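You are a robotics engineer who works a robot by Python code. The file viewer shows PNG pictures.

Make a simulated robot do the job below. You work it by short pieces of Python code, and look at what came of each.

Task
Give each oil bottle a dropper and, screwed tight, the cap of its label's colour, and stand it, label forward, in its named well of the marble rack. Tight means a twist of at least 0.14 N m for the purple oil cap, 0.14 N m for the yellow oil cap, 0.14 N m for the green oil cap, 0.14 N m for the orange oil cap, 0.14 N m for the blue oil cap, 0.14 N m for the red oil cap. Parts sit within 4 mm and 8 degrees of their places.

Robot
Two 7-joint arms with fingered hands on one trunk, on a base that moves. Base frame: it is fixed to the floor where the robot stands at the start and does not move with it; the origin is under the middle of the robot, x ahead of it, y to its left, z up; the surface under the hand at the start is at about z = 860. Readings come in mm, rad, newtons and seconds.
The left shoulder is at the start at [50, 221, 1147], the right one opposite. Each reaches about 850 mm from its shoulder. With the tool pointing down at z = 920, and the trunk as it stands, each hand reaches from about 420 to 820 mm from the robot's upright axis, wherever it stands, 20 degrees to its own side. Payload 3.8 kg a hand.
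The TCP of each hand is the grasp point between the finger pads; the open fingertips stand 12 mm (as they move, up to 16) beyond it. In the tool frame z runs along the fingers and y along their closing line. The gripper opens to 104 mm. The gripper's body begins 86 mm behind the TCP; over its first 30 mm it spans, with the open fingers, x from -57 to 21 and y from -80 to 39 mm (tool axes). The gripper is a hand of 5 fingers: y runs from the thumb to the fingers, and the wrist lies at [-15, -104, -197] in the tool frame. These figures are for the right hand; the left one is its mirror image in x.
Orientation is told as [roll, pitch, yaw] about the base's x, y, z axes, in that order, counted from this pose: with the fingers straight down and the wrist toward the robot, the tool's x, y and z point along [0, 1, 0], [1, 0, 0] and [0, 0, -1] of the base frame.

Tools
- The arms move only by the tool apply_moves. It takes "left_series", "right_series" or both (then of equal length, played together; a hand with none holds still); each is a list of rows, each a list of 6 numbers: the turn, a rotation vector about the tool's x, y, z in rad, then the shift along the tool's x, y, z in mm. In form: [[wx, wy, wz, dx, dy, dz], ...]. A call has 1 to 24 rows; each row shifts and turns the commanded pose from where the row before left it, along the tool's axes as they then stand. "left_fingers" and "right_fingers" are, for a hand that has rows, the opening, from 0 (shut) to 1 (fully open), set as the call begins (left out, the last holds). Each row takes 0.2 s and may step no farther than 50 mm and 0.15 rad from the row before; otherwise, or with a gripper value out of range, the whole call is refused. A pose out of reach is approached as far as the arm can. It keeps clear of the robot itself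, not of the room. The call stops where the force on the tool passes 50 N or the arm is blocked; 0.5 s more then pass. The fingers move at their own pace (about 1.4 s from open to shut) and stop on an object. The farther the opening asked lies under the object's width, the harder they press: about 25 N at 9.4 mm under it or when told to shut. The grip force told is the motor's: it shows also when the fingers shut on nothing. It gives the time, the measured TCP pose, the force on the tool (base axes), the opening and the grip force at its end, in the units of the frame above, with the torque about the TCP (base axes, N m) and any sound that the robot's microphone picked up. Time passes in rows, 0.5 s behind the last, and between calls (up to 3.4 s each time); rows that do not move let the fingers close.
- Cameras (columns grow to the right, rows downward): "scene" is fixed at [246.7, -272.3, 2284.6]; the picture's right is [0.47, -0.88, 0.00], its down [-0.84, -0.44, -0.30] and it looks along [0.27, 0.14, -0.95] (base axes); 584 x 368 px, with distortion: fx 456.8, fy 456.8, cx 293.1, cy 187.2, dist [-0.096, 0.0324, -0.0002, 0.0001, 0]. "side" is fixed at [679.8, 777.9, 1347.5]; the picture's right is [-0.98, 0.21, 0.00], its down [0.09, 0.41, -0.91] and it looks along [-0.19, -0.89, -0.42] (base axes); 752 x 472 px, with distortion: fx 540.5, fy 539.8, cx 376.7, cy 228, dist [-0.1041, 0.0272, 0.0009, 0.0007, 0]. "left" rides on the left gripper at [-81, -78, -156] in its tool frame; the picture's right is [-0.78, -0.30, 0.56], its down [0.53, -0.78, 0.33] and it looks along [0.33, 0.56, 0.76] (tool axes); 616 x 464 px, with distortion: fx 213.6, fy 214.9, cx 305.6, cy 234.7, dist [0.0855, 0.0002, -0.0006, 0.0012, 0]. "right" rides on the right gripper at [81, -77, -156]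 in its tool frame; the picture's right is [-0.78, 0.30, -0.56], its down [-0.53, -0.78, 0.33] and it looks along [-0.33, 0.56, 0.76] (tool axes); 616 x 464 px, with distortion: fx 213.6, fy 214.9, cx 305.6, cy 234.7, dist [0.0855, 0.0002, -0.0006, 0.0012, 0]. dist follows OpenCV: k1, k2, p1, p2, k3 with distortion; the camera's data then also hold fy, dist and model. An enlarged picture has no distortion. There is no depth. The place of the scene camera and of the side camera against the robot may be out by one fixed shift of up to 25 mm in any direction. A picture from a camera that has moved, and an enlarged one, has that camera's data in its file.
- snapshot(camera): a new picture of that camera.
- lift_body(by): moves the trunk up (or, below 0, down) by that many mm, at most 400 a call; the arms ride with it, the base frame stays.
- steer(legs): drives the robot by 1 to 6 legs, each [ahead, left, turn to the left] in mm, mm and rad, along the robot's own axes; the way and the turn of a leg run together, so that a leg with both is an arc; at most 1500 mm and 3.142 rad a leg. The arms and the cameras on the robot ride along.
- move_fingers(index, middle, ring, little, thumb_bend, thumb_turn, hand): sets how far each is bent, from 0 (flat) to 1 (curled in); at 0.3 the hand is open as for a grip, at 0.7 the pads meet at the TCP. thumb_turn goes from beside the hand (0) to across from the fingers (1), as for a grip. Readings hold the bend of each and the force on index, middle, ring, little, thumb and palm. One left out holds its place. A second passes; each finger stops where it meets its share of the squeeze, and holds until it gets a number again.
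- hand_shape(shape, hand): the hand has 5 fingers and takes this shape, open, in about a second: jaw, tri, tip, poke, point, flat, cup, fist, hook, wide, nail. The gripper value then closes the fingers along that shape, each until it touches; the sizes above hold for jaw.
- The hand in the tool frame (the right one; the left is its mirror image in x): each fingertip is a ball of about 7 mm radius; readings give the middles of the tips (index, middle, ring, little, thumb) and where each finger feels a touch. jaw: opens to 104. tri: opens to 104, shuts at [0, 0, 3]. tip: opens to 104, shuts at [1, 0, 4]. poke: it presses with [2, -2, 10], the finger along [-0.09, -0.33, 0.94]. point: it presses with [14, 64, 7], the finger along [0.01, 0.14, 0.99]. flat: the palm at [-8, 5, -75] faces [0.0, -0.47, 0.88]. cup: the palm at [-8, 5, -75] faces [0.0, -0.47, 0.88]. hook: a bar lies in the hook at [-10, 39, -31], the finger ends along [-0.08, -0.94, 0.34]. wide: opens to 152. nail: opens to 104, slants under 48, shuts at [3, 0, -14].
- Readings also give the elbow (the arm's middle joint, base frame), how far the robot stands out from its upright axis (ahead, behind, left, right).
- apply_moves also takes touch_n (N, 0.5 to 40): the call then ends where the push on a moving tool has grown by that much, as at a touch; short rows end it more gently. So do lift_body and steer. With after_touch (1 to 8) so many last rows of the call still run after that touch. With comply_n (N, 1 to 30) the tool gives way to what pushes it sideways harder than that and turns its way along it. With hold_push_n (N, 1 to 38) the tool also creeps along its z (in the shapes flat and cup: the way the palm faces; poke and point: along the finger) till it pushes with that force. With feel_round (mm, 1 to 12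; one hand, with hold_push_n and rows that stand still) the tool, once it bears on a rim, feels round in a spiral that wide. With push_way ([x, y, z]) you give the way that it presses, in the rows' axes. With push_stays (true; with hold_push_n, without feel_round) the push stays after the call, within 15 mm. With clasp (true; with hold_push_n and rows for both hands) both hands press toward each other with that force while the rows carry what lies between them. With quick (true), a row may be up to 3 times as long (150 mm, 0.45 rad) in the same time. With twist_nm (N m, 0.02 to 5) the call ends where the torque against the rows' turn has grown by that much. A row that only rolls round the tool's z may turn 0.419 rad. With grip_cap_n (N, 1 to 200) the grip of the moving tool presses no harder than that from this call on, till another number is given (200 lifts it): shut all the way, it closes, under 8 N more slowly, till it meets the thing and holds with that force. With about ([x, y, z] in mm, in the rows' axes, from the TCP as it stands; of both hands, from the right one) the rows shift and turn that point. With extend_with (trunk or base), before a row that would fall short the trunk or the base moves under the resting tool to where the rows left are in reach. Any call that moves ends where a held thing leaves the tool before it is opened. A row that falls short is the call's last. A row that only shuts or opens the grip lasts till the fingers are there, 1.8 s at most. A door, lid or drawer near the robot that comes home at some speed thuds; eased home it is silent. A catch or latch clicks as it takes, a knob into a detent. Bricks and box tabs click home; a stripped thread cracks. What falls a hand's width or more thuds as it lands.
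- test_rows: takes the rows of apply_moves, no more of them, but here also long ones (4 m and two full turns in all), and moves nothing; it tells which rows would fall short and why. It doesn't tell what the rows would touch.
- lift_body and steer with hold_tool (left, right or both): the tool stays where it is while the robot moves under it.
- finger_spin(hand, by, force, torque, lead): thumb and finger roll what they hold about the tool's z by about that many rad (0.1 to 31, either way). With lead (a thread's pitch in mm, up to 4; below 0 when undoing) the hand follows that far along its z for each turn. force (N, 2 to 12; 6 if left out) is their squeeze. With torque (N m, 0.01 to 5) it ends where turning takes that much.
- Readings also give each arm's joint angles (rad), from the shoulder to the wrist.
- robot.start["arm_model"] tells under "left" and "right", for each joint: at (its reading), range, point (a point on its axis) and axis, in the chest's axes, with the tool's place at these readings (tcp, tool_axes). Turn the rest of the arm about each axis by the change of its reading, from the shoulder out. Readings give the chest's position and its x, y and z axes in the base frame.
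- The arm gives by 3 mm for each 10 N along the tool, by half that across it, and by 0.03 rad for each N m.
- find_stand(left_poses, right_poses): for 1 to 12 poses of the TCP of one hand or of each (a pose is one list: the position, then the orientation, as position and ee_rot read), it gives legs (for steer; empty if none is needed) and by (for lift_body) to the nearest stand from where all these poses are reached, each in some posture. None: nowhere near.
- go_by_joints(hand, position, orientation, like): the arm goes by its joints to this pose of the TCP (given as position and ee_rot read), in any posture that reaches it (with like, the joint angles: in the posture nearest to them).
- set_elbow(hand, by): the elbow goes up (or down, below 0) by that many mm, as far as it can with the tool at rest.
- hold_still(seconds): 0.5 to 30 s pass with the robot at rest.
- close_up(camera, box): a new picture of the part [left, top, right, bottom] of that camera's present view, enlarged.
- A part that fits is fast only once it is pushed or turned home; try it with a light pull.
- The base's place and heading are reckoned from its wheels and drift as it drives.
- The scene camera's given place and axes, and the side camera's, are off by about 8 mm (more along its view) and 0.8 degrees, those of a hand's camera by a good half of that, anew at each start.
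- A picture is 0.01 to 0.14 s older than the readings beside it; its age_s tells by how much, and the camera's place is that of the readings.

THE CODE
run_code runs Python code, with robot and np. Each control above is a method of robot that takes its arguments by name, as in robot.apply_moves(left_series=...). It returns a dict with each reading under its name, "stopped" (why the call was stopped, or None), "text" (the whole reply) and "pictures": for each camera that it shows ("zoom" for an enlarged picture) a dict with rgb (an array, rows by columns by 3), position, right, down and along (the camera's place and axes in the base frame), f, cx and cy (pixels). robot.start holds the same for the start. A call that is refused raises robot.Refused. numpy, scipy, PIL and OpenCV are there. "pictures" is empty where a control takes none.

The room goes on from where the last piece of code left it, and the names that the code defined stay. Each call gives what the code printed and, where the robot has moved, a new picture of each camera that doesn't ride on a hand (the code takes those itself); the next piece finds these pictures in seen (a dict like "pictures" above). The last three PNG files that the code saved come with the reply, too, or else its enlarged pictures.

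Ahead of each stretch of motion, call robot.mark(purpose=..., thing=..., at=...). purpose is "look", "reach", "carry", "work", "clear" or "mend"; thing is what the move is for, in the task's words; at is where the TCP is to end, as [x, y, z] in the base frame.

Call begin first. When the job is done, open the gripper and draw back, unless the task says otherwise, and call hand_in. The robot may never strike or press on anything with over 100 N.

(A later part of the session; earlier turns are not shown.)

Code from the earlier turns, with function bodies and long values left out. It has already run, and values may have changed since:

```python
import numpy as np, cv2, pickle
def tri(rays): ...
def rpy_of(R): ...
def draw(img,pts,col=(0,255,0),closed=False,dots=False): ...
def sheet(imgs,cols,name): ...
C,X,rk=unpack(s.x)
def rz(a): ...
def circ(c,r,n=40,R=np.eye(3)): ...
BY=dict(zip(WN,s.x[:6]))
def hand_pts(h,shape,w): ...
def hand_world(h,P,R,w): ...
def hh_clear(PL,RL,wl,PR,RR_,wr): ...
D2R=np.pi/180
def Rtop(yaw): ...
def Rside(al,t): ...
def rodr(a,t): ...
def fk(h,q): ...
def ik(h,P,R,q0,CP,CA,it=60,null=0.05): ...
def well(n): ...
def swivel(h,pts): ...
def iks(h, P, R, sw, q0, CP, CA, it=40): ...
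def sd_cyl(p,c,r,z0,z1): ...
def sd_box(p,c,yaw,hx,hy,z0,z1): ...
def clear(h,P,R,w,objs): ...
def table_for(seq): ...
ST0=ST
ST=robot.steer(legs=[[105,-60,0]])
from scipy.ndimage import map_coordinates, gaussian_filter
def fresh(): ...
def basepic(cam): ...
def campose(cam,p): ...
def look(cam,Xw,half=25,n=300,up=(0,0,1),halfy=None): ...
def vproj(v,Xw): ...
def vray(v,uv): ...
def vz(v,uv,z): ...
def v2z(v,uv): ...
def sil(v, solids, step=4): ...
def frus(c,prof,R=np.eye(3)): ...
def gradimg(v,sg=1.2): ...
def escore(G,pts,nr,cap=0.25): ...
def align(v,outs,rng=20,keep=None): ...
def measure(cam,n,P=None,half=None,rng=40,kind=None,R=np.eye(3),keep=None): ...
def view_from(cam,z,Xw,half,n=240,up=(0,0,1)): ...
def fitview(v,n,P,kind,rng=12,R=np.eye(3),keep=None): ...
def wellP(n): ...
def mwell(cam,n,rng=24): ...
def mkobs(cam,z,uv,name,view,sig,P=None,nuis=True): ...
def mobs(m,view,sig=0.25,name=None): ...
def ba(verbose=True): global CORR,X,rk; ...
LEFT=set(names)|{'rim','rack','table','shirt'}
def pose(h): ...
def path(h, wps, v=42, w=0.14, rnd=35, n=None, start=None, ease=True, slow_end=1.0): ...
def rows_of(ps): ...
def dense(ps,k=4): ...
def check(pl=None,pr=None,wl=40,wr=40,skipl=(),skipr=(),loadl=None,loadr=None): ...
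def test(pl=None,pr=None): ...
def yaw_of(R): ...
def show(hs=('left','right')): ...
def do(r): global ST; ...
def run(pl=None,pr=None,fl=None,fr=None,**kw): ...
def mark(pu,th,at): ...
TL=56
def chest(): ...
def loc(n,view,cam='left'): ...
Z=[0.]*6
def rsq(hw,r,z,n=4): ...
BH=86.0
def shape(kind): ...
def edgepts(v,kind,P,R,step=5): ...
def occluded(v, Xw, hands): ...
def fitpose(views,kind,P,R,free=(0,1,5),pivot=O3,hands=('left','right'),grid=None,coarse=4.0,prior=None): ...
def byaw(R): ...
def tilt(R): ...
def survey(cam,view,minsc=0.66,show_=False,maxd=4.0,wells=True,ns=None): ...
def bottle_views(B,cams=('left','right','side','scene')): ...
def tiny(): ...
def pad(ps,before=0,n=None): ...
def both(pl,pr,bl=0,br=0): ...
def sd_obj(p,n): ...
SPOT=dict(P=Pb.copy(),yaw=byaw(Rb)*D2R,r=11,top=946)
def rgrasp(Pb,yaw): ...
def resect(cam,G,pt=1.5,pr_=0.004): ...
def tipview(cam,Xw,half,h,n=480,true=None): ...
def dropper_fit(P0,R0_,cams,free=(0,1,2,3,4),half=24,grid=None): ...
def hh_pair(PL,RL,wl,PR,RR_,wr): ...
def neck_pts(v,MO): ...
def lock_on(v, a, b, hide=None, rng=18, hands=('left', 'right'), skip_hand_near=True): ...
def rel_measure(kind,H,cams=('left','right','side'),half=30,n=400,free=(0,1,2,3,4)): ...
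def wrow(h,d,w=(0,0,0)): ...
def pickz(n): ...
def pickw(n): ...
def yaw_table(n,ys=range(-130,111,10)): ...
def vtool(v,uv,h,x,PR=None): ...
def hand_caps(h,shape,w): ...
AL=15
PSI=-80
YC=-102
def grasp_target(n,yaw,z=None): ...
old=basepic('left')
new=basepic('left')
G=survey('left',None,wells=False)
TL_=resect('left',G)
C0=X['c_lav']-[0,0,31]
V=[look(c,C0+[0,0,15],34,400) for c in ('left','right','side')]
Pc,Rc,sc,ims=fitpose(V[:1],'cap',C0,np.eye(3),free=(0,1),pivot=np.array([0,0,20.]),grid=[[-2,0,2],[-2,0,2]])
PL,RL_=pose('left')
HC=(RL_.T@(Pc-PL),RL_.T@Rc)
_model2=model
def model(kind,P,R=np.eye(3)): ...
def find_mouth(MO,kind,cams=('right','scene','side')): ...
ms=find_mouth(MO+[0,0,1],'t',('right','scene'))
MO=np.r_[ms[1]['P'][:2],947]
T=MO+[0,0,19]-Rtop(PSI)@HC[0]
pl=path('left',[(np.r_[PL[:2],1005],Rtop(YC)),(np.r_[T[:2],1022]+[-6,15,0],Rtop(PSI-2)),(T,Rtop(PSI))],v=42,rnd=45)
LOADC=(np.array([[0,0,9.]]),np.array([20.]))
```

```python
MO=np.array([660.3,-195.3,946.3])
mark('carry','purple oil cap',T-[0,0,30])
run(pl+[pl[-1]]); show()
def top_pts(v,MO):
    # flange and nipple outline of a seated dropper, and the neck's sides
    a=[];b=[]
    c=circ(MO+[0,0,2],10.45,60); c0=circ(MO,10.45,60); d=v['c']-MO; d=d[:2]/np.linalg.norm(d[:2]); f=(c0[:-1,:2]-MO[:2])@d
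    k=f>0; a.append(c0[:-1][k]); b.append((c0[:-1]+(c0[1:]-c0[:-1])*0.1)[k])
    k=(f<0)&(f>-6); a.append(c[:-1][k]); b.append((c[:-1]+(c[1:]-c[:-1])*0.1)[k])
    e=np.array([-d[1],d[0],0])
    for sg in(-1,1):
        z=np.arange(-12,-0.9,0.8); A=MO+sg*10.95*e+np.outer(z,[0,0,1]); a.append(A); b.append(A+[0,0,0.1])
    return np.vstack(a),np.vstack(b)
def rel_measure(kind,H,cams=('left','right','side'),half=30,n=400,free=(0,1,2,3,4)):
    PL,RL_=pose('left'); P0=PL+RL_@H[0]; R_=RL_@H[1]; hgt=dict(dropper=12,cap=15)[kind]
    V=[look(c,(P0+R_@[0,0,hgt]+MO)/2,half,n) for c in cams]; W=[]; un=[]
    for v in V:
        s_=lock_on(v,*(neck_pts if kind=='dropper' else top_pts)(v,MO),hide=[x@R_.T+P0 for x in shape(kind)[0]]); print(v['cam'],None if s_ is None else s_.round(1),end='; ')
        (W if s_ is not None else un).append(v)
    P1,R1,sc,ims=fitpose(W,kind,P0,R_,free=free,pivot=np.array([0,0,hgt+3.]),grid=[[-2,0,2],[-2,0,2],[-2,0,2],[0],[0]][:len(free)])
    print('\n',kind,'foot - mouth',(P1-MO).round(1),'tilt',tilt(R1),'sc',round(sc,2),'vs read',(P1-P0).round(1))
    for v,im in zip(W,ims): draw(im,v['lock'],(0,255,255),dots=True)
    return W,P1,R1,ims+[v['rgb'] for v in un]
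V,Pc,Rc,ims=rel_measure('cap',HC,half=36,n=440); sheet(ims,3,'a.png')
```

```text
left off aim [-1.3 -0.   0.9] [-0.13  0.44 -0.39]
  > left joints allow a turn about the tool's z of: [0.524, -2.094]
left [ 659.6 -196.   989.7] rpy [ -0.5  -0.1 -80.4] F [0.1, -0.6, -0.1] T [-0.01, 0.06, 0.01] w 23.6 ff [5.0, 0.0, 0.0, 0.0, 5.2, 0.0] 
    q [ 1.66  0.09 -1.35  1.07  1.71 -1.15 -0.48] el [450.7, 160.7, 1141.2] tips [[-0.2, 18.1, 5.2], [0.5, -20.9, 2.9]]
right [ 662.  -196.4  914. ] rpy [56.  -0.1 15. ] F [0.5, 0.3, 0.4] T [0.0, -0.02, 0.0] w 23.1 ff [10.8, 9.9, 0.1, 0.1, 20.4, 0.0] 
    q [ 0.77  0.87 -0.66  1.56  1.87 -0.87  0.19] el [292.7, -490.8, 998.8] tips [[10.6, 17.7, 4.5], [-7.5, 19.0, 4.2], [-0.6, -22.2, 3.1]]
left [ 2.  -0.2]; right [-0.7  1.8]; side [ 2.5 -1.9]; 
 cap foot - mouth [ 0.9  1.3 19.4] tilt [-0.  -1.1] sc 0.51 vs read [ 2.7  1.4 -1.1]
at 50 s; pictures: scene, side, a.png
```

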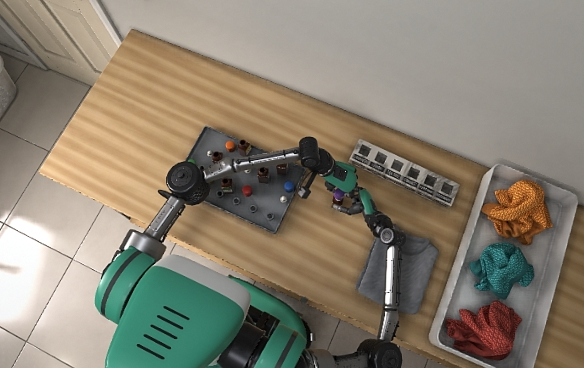

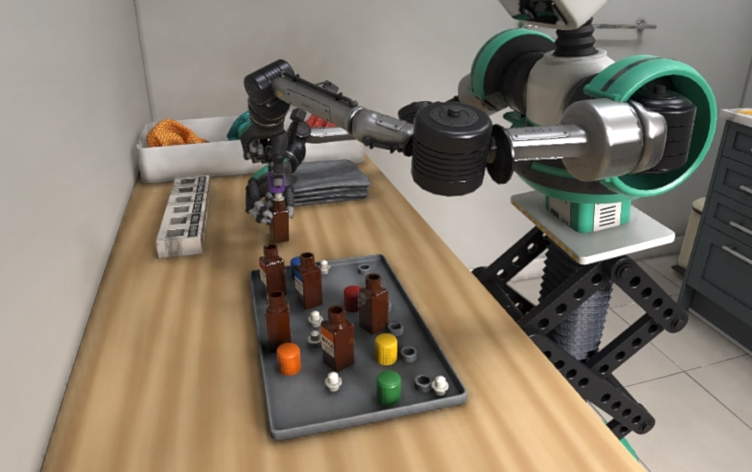

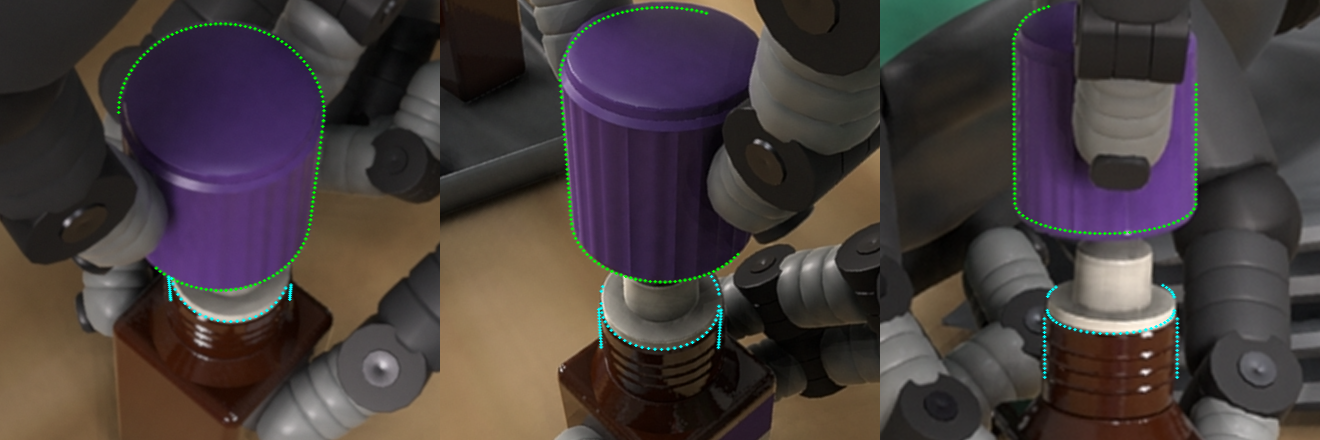

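```python
PL,RL_=pose('left'); HC=(RL_.T@(Pc-PL),RL_.T@Rc); e=Pc-MO
run([wrow('left',[-e[0]*0.6,-e[1]*0.6,-6]),wrow('left',[-e[0]*0.4,-e[1]*0.4,-6]),wrow('left',[0,0,-2]),Z]); print(pose('left')[0]-PL, ST['left_force'])
V,Pc,Rc,ims=rel_measure('cap',HC,half=34,n=440); sheet(ims,3,'a.png')
```

```text
[ -0.3  -2.4 -13.6] [1.6, 0.1, -0.7]
left None; right None; side [ 1.6 -1.4]; 
 cap foot - mouth [-1.   3.9  8.1] tilt [1.1 9. ] sc 0.67 vs read [-1.6  5.   2.2]
at 51 s; pictures: scene, side, a.png
```

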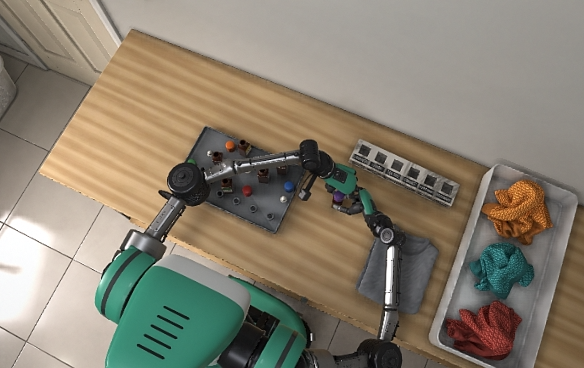

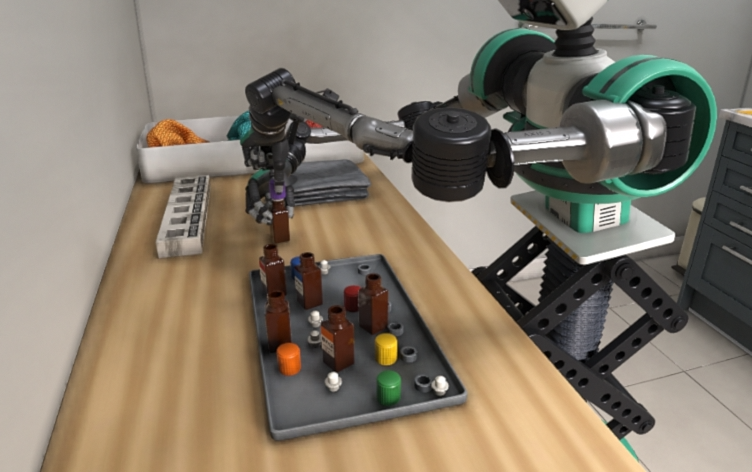

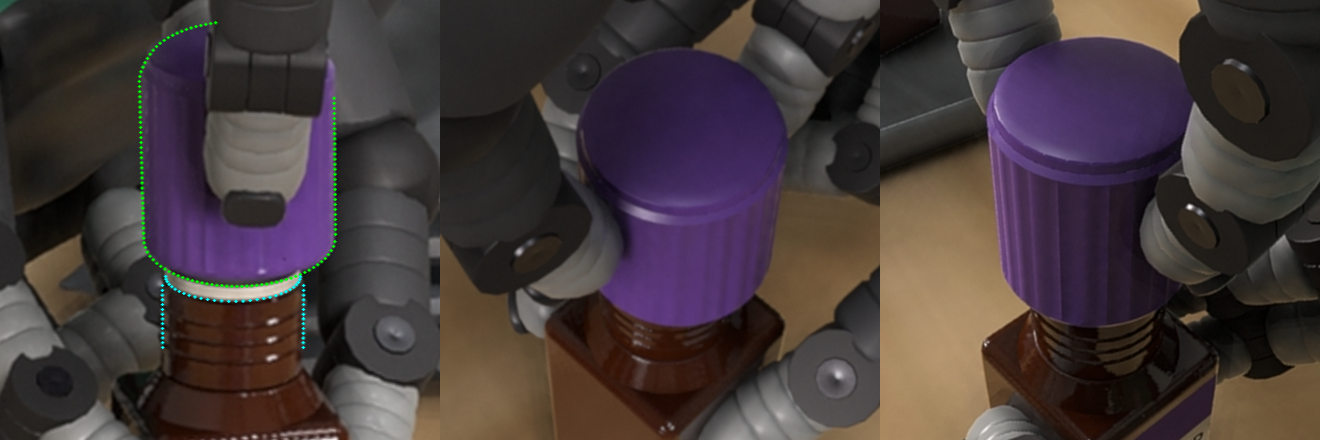

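```python
LOCK={'right':np.array([-0.7,1.8])}
def rel_measure(kind,H,cams=('left','right','side'),half=30,n=400,free=(0,1,2,3,4),reuse=False):
    PL,RL_=pose('left'); P0=PL+RL_@H[0]; R_=RL_@H[1]; hgt=dict(dropper=12,cap=15)[kind]
    V=[look(c,(P0+R_@[0,0,hgt]+MO)/2,half,n) for c in cams]; W=[]; un=[]
    for v in V:
        if v['cam']=='right' and reuse:
            s_=LOCK['right']; v['cx']+=s_[0]*v['f']/v['D']; v['cy']+=s_[1]*v['f']/v['D']; v['lock']=vproj(v,top_pts(v,MO)[0])
        else: s_=lock_on(v,*(neck_pts if kind=='dropper' else top_pts)(v,MO),hide=[x@R_.T+P0 for x in shape(kind)[0]])
        print(v['cam'],None if s_ is None else s_.round(1),end='; ')
        if s_ is not None: LOCK[v['cam']]=s_
        (W if s_ is not None else un).append(v)
    P1,R1,sc,ims=fitpose(W,kind,P0,R_,free=free,pivot=np.array([0,0,hgt+3.]),grid=[[-2,0,2],[-2,0,2],[-2,0,2],[0],[0]][:len(free)])
    print('\n',kind,'foot - mouth',(P1-MO).round(1),'tilt',tilt(R1),'sc',round(sc,2),'vs read',(P1-P0).round(1))
    for v,im in zip(W,ims): draw(im,v['lock'],(0,255,255),dots=True)
    return W,P1,R1,ims+[v['rgb'] for v in un]
V,Pc,Rc,ims=rel_measure('cap',HC,cams=('right','side'),half=34,n=440,reuse=True); sheet(ims,3,'a.png')
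```

```text
right [-0.7  1.8]; side [ 1.7 -1.4]; 
 cap foot - mouth [-0.7 -2.6  8.1] tilt [ 0.1 -0.8] sc 0.53 vs read [-1.4 -1.5  2.2]
at 51 s; pictures: a.png
```

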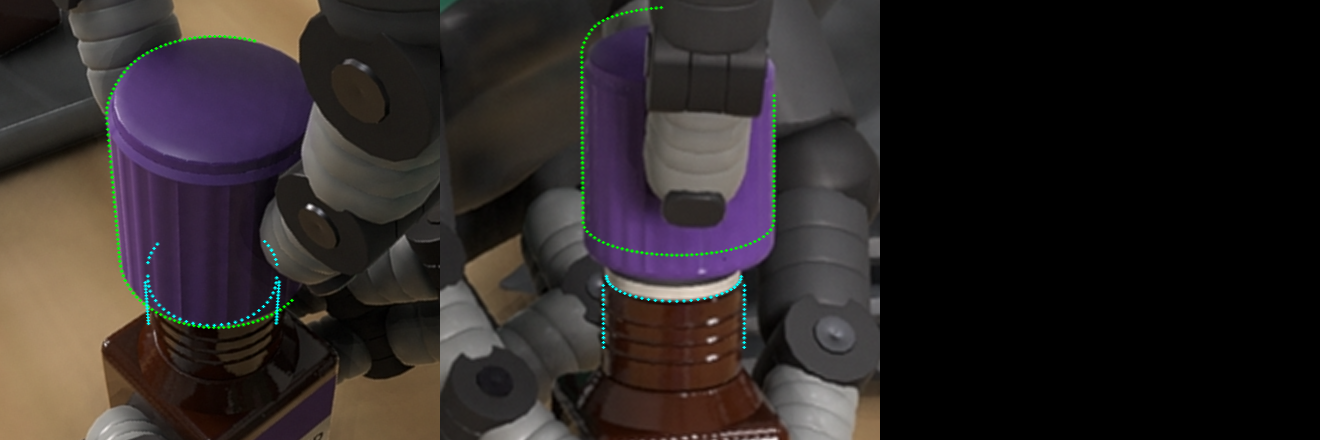

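```python
def gradimg(v,sg=1.2):
    a=v['rgb'].astype(float)
    if v.get('key') is not None:
        a=gaussian_filter(a,(1,1,0)); ch=a/(a.sum(2,keepdims=True)+8); d=np.linalg.norm(ch-v['key'],axis=2); d0=np.linalg.norm(v['key']-1/3)
        m=np.exp(-(d/(0.55*d0))**2); g=np.dstack([m*7,np.sqrt(a.mean(2)+4)*0.45,0*m])
    else: g=np.sqrt(a+4)
    g=gaussian_filter(g,(sg,sg,0)); return np.gradient(g,axis=1),np.gradient(g,axis=0)
def setkey(v,P0,R_):
    # the cap's own colour, from its visible side and top
    d=v['c']-P0; d[2]=0; d/=np.linalg.norm(d); e=np.array([-d[1],d[0],0])
    pts=np.array([P0+R_@[0,0,z]+d*np.sqrt(14**2-s*s)+e*s for z in (6,12,18,24) for s in (-11,-7,-3,0,3,7,11)]+[P0+R_@[x,y,30.5] for x in(-6,0,6) for y in(-6,0,6)])
    q=vproj(v,pts).round().astype(int); h,w=v['rgb'].shape[:2]; q=q[(q[:,0]>0)&(q[:,1]>0)&(q[:,0]<w)&(q[:,1]<h)]
    a=gaussian_filter(v['rgb'].astype(float),(2,2,0))[q[:,1],q[:,0]]; ch=a/(a.sum(1,keepdims=True)+8); s=np.linalg.norm(ch-1/3,axis=1)
    v['key']=np.median(ch[s>=np.median(s)*0.9],axis=0)
def rel_measure(kind,H,cams=('left','right','side'),half=30,n=400,free=(0,1,2,3,4),reuse=False):
    PL,RL_=pose('left'); P0=PL+RL_@H[0]; R_=RL_@H[1]; hgt=dict(dropper=12,cap=15)[kind]
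    V=[look(c,(P0+R_@[0,0,hgt]+MO)/2,half,n) for c in cams]; W=[]; un=[]
    for v in V:
        if v['cam']=='right' and reuse:
            s_=LOCK['right']; v['cx']+=s_[0]*v['f']/v['D']; v['cy']+=s_[1]*v['f']/v['D']; v['lock']=vproj(v,top_pts(v,MO)[0])
        else: s_=lock_on(v,*(neck_pts if kind=='dropper' else top_pts)(v,MO),hide=[x@R_.T+P0 for x in shape(kind)[0]],rng=int(3.5*v['f']/v['D'])//2*2)
        print(v['cam'],None if s_ is None else s_.round(1),end='; ')
        if s_ is not None: LOCK[v['cam']]=s_
        (W if s_ is not None else un).append(v)
        if kind=='cap': setkey(v,P0,R_)
    g=[-3,-1.5,0,1.5,3]
    P1,R1,sc,ims=fitpose(W,kind,P0,R_,free=(0,1,2),pivot=np.array([0,0,hgt+3.]),grid=[g,g,g])
    if len(free)>3: P1,R1,sc,ims=fitpose(W,kind,P1,R1,free=free,pivot=np.array([0,0,hgt+3.]),coarse=3.0)
    print('\n',kind,'foot - mouth',(P1-MO).round(1),'tilt',tilt(R1),'sc',round(sc,2),'vs read',(P1-P0).round(1))
    for v,im in zip(W,ims): draw(im,v['lock'],(0,255,255),dots=True)
    return W,P1,R1,ims+[v['rgb'] for v in un]
V,Pc,Rc,ims=rel_measure('cap',HC,cams=('right','side'),half=34,n=440,reuse=True); sheet(ims,2,'a.png')
```

```text
right [-0.7  1.8]; side [ 1.6 -1.4]; 
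 cap foot - mouth [-1.3 -0.8  5.9] tilt [0.7 4. ] sc 0.49 vs read [-1.9  0.3  0. ]
at 51 s; pictures: a.png
```

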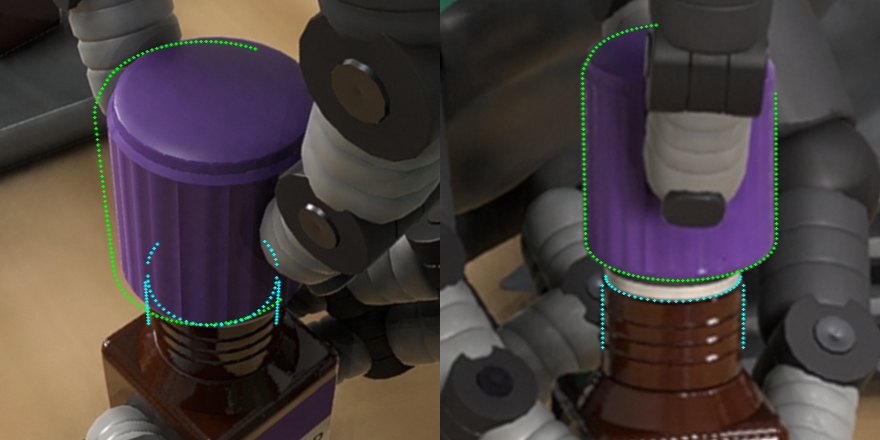

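```python
v1=look('side',X['c_lem']-[0,0,15],24,600); im1=v1['rgb'].copy(); draw(im1,sil(v1,model('c',X['c_lem'])[0],8)[0],dots=True)
v2=look('side',X['ora']-[0,0,42],52,600); im2=v2['rgb'].copy(); a,b=edgepts(v2,'bottle',X['ora']-[0,0,BH],rz(BY['ora']),8); draw(im2,vproj(v2,a@rz(BY['ora']).T+X['ora']-[0,0,BH]),dots=True)
v3=look('left',MO+[0,0,0],40,600); v4=look('right',MO+[0,0,0],40,600)
sheet([im1,im2,v3['rgb'],v4['rgb']],2,'a.png')
```

```text
at 51 s; pictures: a.png
```

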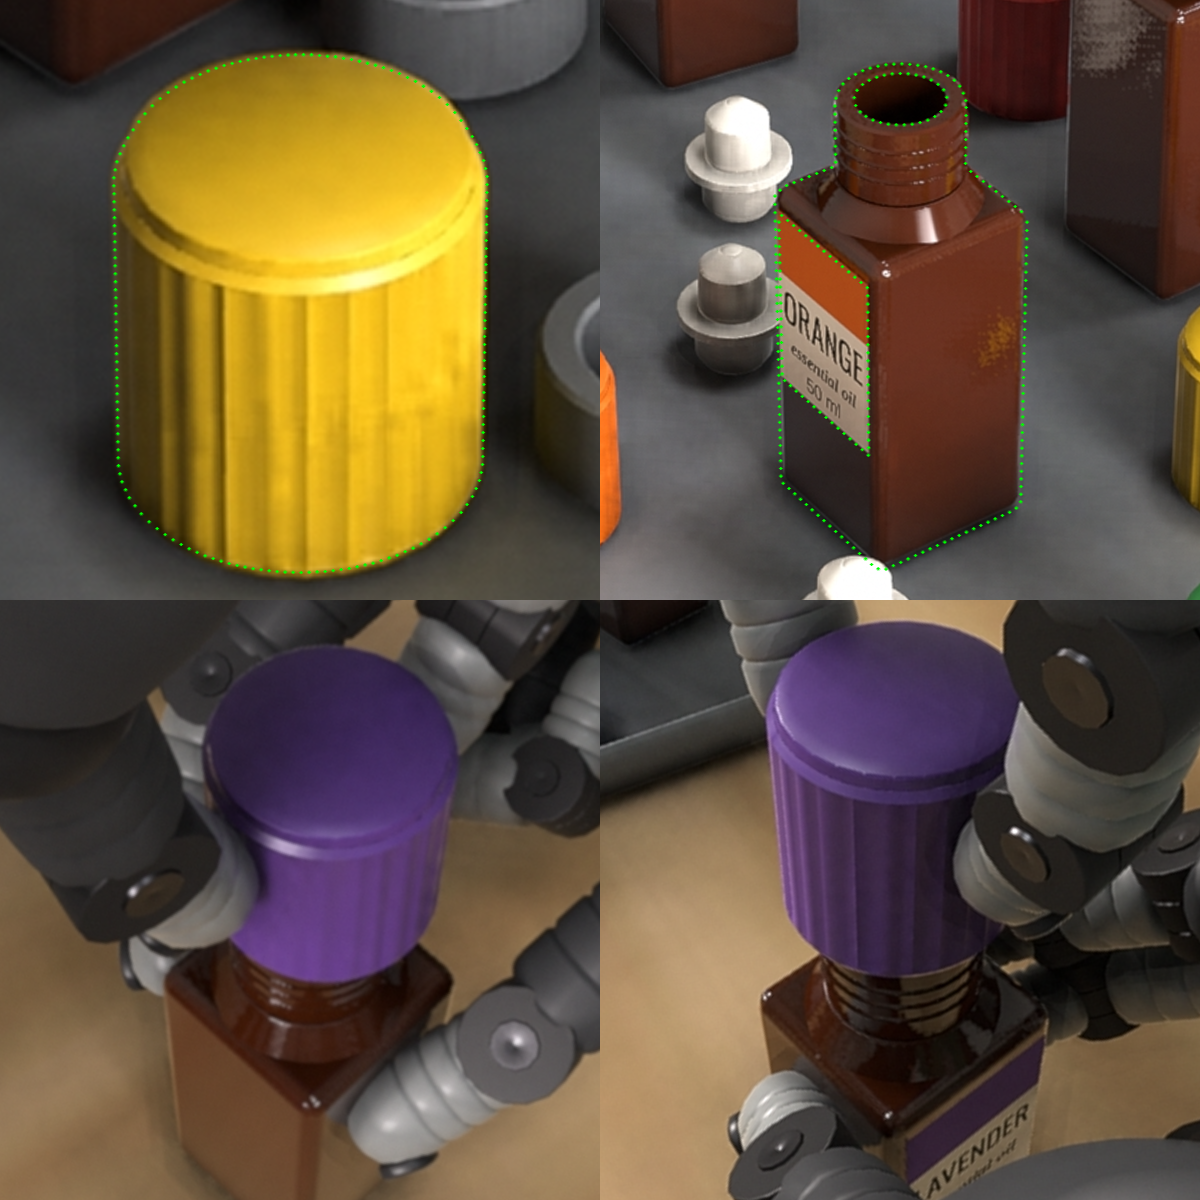

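```python
PL,RL_=pose('left')
run([wrow('left',[1.4,1.0,-1.0]),wrow('left',[0,0,-1.5])]+[wrow('left',[0,0,-2.5])]*8,touch_n=3); show(); print(pose('left')[0]-PL)
sheet([look(c,MO+[0,0,0],36,440)['rgb'] for c in ('left','right','side')],3,'a.png')
```

```text
STOPPED: stopped in row 8 (left hand): the force on the tool changed by as much as was asked; the commanded pose now lies on the row's line, as far along as the tool got
  > left joints allow a turn about the tool's z of: [0.524, -2.269]
  > stopped in row 8 (left hand): the force on the tool changed by as much as was asked; the commanded pose now lies on the row's line, as far along as the tool got
left [ 660.9 -196.7  963.8] rpy [ -0.5  -0.1 -80.4] F [1.0, 0.6, 1.3] T [0.0, 0.0, 0.02] w 24.6 ff [6.8, 0.0, 0.0, 0.0, 7.0, 0.0] 
    q [ 1.61  0.1  -1.36  1.08  1.68 -1.12 -0.49] el [448.2, 160.6, 1126.5] tips [[-0.2, 18.1, 5.2], [0.5, -20.9, 2.9]]
right [ 663.2 -195.7  912.5] rpy [56.  -0.1 15. ] F [-0.1, 0.0, 1.1] T [0.0, 0.02, 0.02] w 23.3 ff [10.7, 8.9, 0.1, 0.1, 20.5, 0.1] 
    q [ 0.77  0.87 -0.66  1.56  1.87 -0.86  0.19] el [293.3, -492.0, 996.3] tips [[9.0, 18.4, 4.1], [-7.7, 17.7, 3.8], [0.6, -22.4, 3.1]]
[  1.6   1.7 -12.3]
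at 53 s; pictures: scene, side, a.png
```

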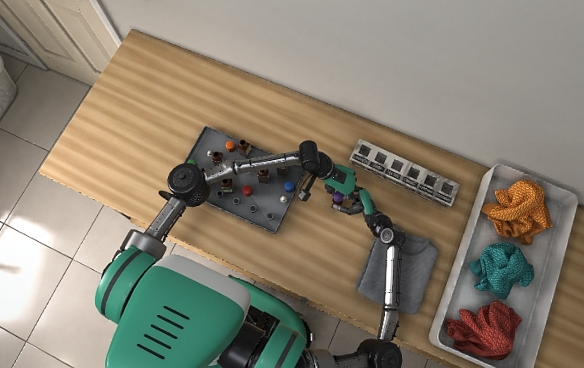

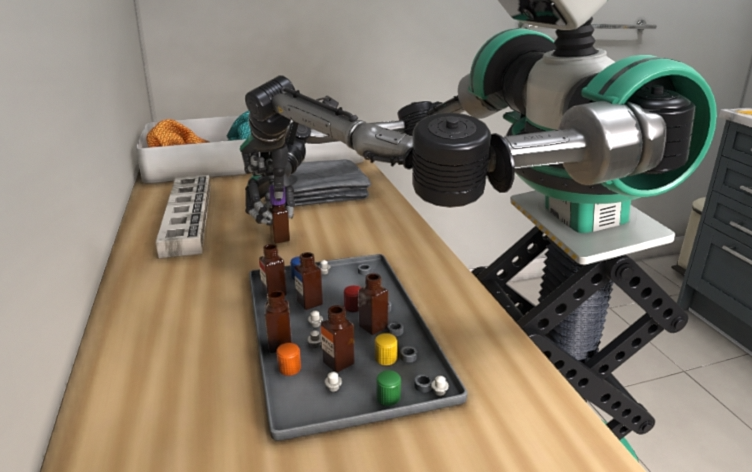

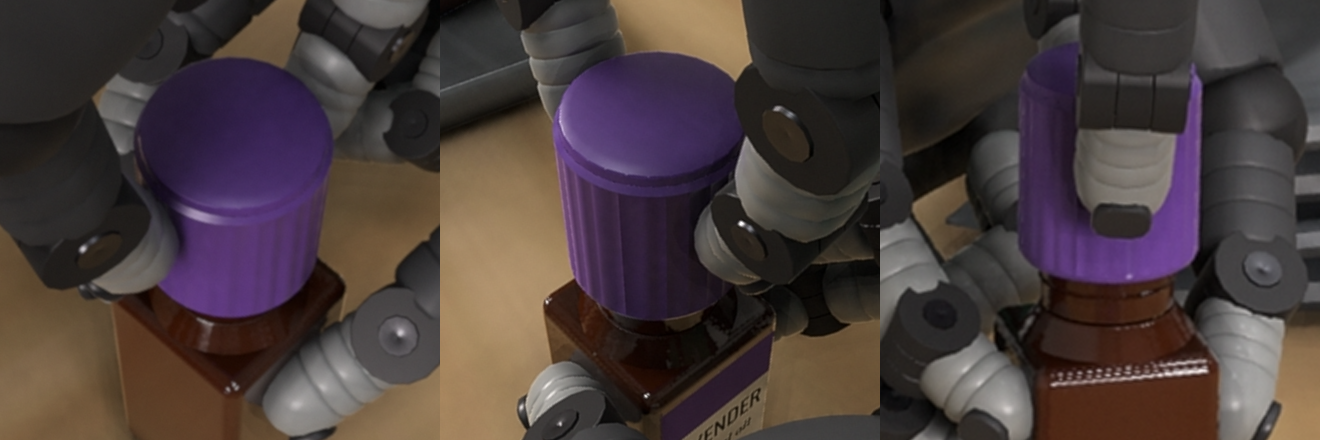

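```python
PL,RL_=pose('left'); t0=ST['t']
mark('work','purple oil cap',PL-[0,0,3])
do(robot.finger_spin(hand='left',by=9.0,force=10,torque=0.22,lead=3.0)); show(); print(pose('left')[0]-PL,ST['t']-t0); print([k for k in ST if k not in ST0])
sheet([look(c,MO+[0,0,0],36,440)['rgb'] for c in ('left','right','side')],3,'a.png')
```

```text
> fingers rolled: 9.006
  > strokes: 14
left [ 660.1 -196.4  959.1] rpy [ -0.5  -0.1 -80.5] F [-0.4, -0.4, 0.1] T [-0.01, 0.02, 0.02] w 34.0 ff [0.0, 0.0, 0.0, 0.0, 0.1, 0.0] 
    q [ 1.6   0.1  -1.36  1.08  1.68 -1.11 -0.49] el [448.8, 163.2, 1123.9] tips [[-0.3, 22.7, 4.0], [0.0, -26.2, 3.9]]
right [ 663.1 -195.7  912.6] rpy [56.  -0.1 15. ] F [0.9, 0.1, 0.2] T [-0.04, 0.0, -0.01] w 22.3 ff [10.7, 8.9, 0.0, 0.0, 19.7, 0.0] 
    q [ 0.77  0.87 -0.66  1.56  1.87 -0.87  0.19] el [293.3, -492.0, 996.3] tips [[9.0, 18.4, 4.1], [-9.1, 18.1, 4.3], [-0.3, -23.1, 4.3]]
[-0.8  0.3 -4.7] 28.300000000000004
['right_touch', 'fingers rolled', 'strokes']
at 81 s; pictures: scene, side, a.png
```

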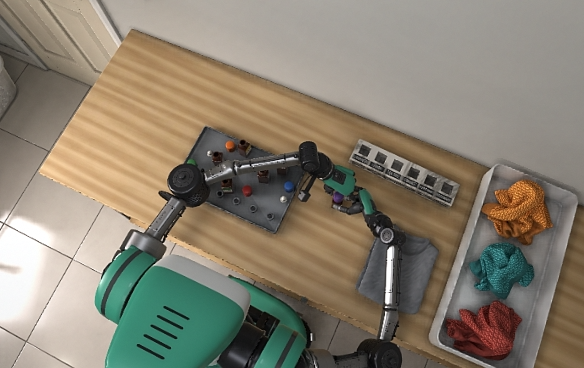

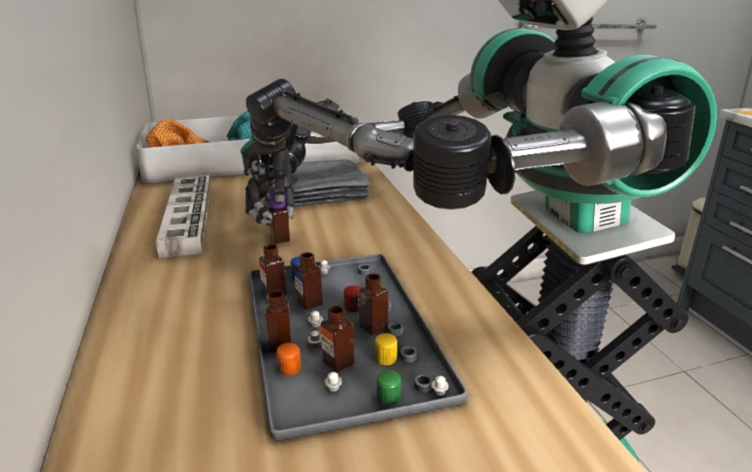

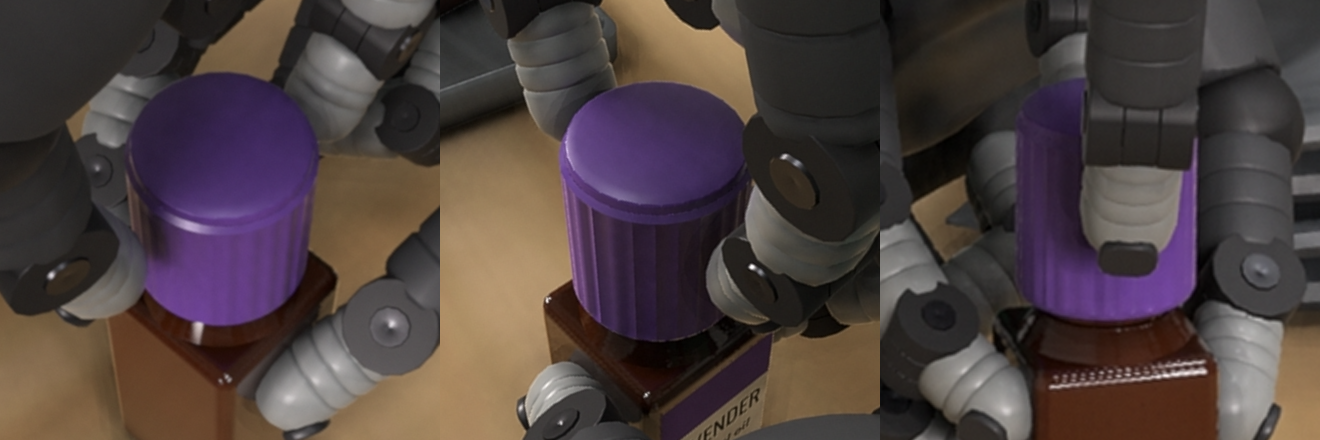

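```python
PL,RL_=pose('left'); t0=ST['t']; print(ST['right_touch'])
do(robot.finger_spin(hand='left',by=4.0,force=10,torque=0.22,lead=3.0)); show(); print(pose('left')[0]-PL,ST['t']-t0)
sheet([look(c,MO+[0,0,0],36,440)['rgb'] for c in ('left','right','side')],3,'a.png')
```

```text
[[8.8, 13.6, 3.6], [-8.1, 14.7, 4.1], None, None, [-0.3, -18.1, 3.0]]
  > fingers rolled: 4.032
  > strokes: 11
left [ 660.4 -196.2  960.5] rpy [ -0.3  -0.1 -80.2] F [0.1, -0.1, -0.6] T [0.01, -0.01, 0.02] w 33.7 ff [0.0, 0.1, 0.0, 0.0, 0.1, 0.0] 
    q [ 1.6   0.1  -1.36  1.08  1.67 -1.11 -0.49] el [448.8, 163.2, 1123.9] tips [[0.6, 22.3, 4.1], [0.5, -25.5, 2.7]]
right [ 662.8 -195.9  912.8] rpy [56.  -0.1 15. ] F [0.6, 0.0, -0.2] T [0.05, -0.01, 0.0] w 22.3 ff [11.1, 10.0, 0.0, 0.1, 21.0, 0.0] 
    q [ 0.77  0.87 -0.66  1.56  1.87 -0.86  0.19] el [292.8, -495.0, 997.9] tips [[7.8, 18.7, 4.0], [-8.7, 19.5, 4.1], [-0.6, -22.0, 3.6]]
[0.3 0.2 1.4] 24.700000000000003
at 106 s; pictures: scene, side, a.png
```

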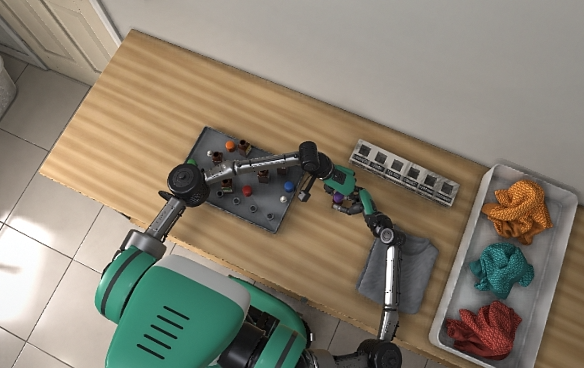

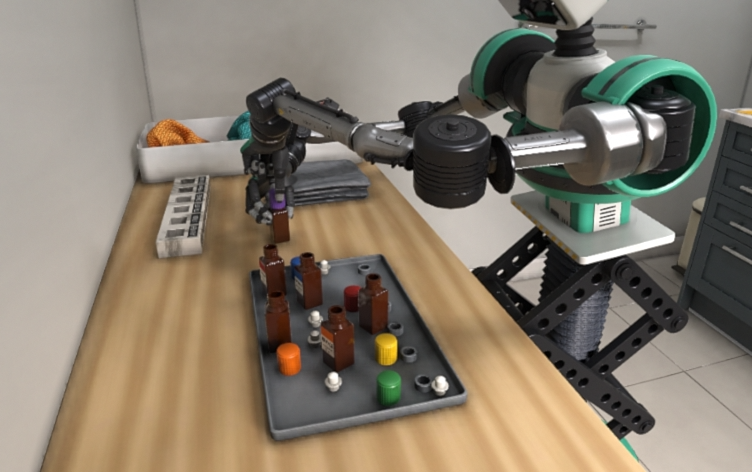

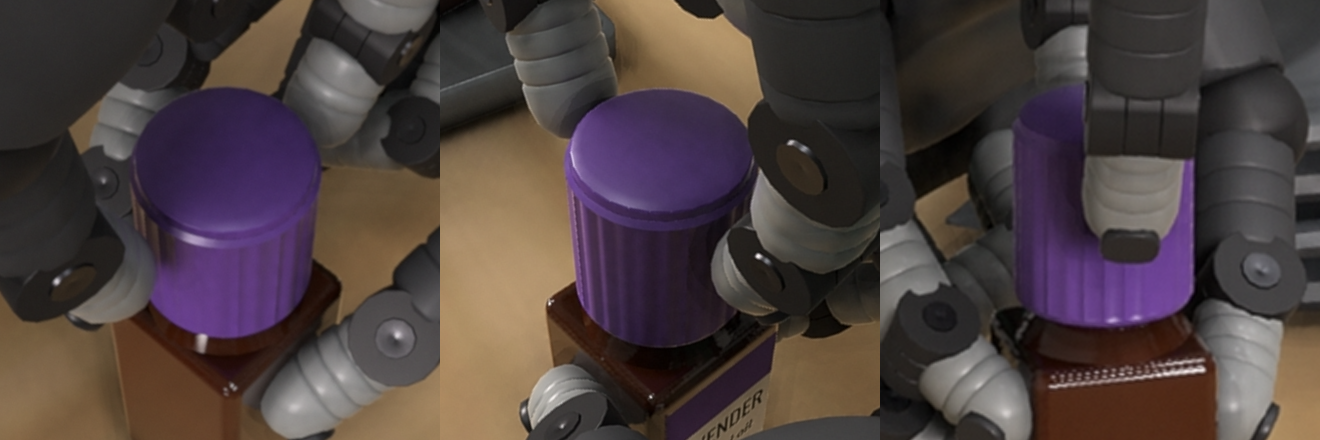

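```python
run([[0,0,0,0,0,2.5],Z]); run([Z],fl=0.0,grip_cap_n=25); show()
y0=yaw_of(pose('left')[1]); t0=ST['t']
run([[0,0,0.045,0,0,0]]*10,twist_nm=0.22); show(); print(yaw_of(pose('left')[1])-y0,ST['t']-t0)
sheet([look(c,MO+[0,0,0],36,440)['rgb'] for c in ('left','right','side')],3,'a.png')
```

```text
> left joints allow a turn about the tool's z of: [0.524, -2.269]
left [ 660.2 -195.3  958.3] rpy [ -0.3  -0.1 -80.3] F [0.1, 0.8, -0.6] T [0.01, -0.03, -0.07] w 21.3 ff [23.1, 0.0, 0.1, 0.0, 23.6, 0.1] 
    q [ 1.6   0.1  -1.36  1.09  1.67 -1.11 -0.49] el [448.9, 162.9, 1122.7] tips [[-1.0, 18.4, 4.5], [0.9, -19.2, 3.1]]
right [ 662.8 -196.1  912.9] rpy [56.  -0.1 15.1] F [0.6, -0.9, -0.3] T [0.0, -0.02, 0.06] w 22.4 ff [12.0, 9.6, 0.1, 0.1, 21.5, 0.0] 
    q [ 0.77  0.87 -0.66  1.56  1.88 -0.87  0.19] el [292.8, -495.0, 997.9] tips [[8.9, 19.6, 4.5], [-8.7, 19.5, 4.1], [-0.6, -22.0, 3.6]]
STOPPED: stopped in row 10 (left hand): the torque grew by the amount asked; the commanded pose is now the measured one
  > left joints allow a turn about the tool's z of: [0.175, -2.618]
  > stopped in row 10 (left hand): the torque grew by the amount asked; the commanded pose is now the measured one
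left [ 659.8 -197.1  958.6] rpy [  -0.2    0.1 -103.6] F [1.9, 0.4, -0.8] T [0.03, 0.02, 0.21] w 21.3 ff [23.5, 0.0, 0.0, 0.0, 24.0, 0.0] 
    q [ 1.62 -0.09 -1.31  0.7   1.86 -1.35 -1.08] el [442.6, 107.2, 1131.6] tips [[-1.0, 18.4, 4.5], [-4.2, -17.8, 3.2]]
right [ 663.2 -196.1  913. ] rpy [56.  -0.2 14.2] F [-1.8, -0.6, -0.4] T [0.01, -0.04, -0.22] w 21.2 ff [11.8, 7.2, 0.1, 0.0, 20.1, 0.0] 
    q [ 0.76  0.88 -0.66  1.58  1.87 -0.85  0.2 ] el [290.4, -494.1, 1000.0] tips [[8.0, 17.8, 4.1], [-8.4, 15.7, 3.8], [1.9, -24.3, 2.6]]
-23.319382261824487 3.1000000000000085
at 112 s; pictures: scene, side, a.png
```

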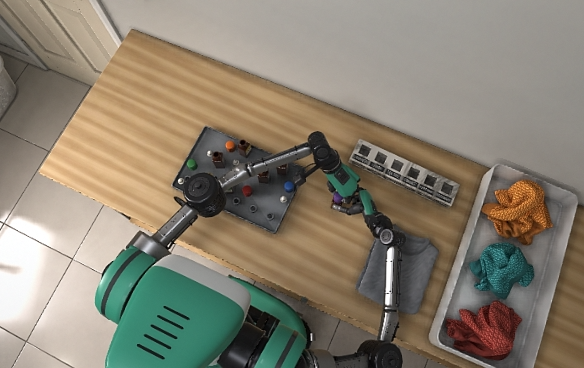

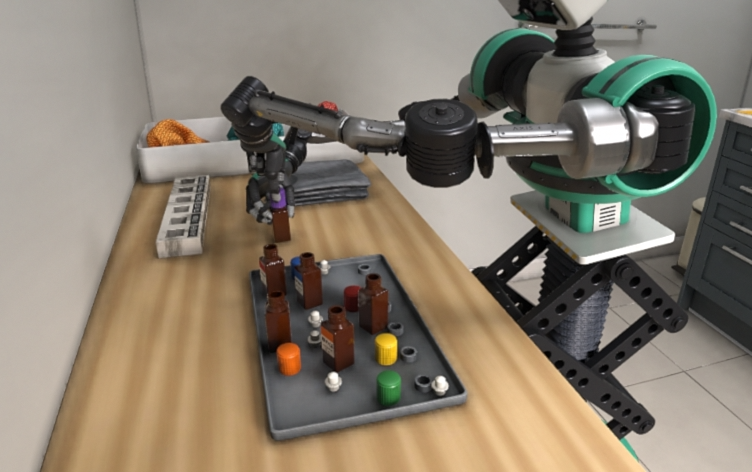

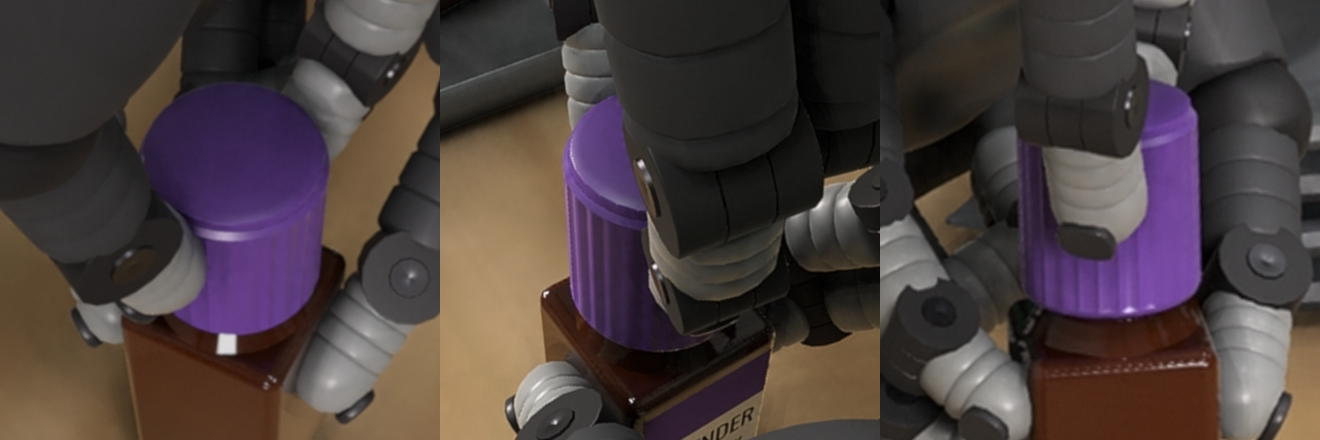

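```python
PL,RL_=pose('left')
mark('clear','purple oil cap',PL+[0,0,50]); run([Z],fl=0.38); show()
CAPTOP=103.3
PR,RR_=pose('right'); B0=np.r_[MO[:2],860.3]
Pb,Rb,sc,ims=fitpose(bottle_views(B0,('left','right','side')),'capped',B0,rz((AL-90)*D2R),free=(0,1,2,3,4,5),pivot=np.array([0,0,55.]),grid=[[-2,0,2],[-2,0,2],[0],[0],[0],range(-6,7,2)]); print(Pb,byaw(Rb),tilt(Rb),sc)
HB=(RR_.T@(Pb-PR),RR_.T@Rb); print(HB[0]); sheet(ims,3,'a.png')
def rack_pose(n,zb,HB):
    Rb_=rz(np.pi+rk[2]); R=Rb_@HB[1].T; return well(n)+[0,0,zb]-R@HB[0],R
TP_,TR_=rack_pose('lav',rk[3]+7,HB); print(TP_,np.degrees(rpy_of(TR_)))
B=X['lem']; YB=-98
pl=path('left',[(PL+[0,0,55],Rtop(-100)),(np.r_[B[:2],1015],Rtop(YB)),(np.r_[B[:2],980],Rtop(YB))],v=42,rnd=40)
pr=path('right',[(PR+[0,0,62],Rside(8,TL)),(TP_+[-12,0,24],Rside(-83,TL)),(TP_,TR_)],v=36,rnd=40)
pl,pr=both(pl,pr,0,3); pl.append(pl[-1]); pr.append(pr[-1])
LOADR=(np.array([HB[0]+HB[1]@[0,0,z] for z in (20,50,85)]),np.array([20.,23,18]))
print(check(pl,pr,wl=40,wr=26,skipl=['spot'],skipr=['spot'],loadr=LOADR)); print(test(pl,pr))
```

```text
> left joints allow a turn about the tool's z of: [0.175, -2.618]
left [ 659.3 -196.9  958.6] rpy [  -0.2   -0.1 -103.9] F [-0.3, 0.7, 0.0] T [-0.01, 0.04, 0.01] w 39.4 ff [0.0, 0.0, 0.1, 0.0, 0.1, 0.1] 
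    q [ 1.62 -0.09 -1.31  0.69  1.87 -1.36 -1.08] el [442.6, 107.2, 1131.6] tips [[0.7, 26.9, 3.6], [-0.1, -28.0, 2.7]]
right [ 661.5 -195.8  913.5] rpy [56.  -0.1 14.7] F [-0.7, 0.7, 0.3] T [-0.02, 0.04, -0.03] w 21.9 ff [11.6, 8.4, 0.0, 0.0, 20.5, 0.0] 
    q [ 0.77  0.88 -0.66  1.57  1.87 -0.86  0.2 ] el [292.2, -493.5, 998.6] tips [[8.0, 17.8, 4.1], [-9.1, 18.2, 4.4], [-0.1, -22.8, 3.1]]
[ 659.217 -195.041  862.258] -78.03569417211637 [ 0.3 -1.4] 0.5561008860566983
[-41.764  -2.068  29.715]
[ 857.319 -200.962  952.21 ] [ 54.598   0.046 -86.243]
{'left': (21.6, 'lem', 13.0), 'right': (29.9, 'table', 0.0), 'right load': (7.0, 'rack', 19.0), 'hands': (7.6, 0.0), 'rows': 20}
every row is in reach
left fingertips at the last pose, as now bent (base frame): [[675.0, 125.0, 977.0], [688.0, 154.0, 1029.0], [704.0, 155.0, 1038.0], [716.0, 153.0, 1045.0], [682.0, 179.0, 978.0]]
right fingertips at the last pose, as now bent (base frame): [[866.0, -219.0, 957.0], [856.0, -219.0, 943.0], [788.0, -202.0, 970.0], [777.0, -200.0, 963.0], [858.0, -178.0, 951.0]]
at 113 s; pictures: scene, side, a.png
```

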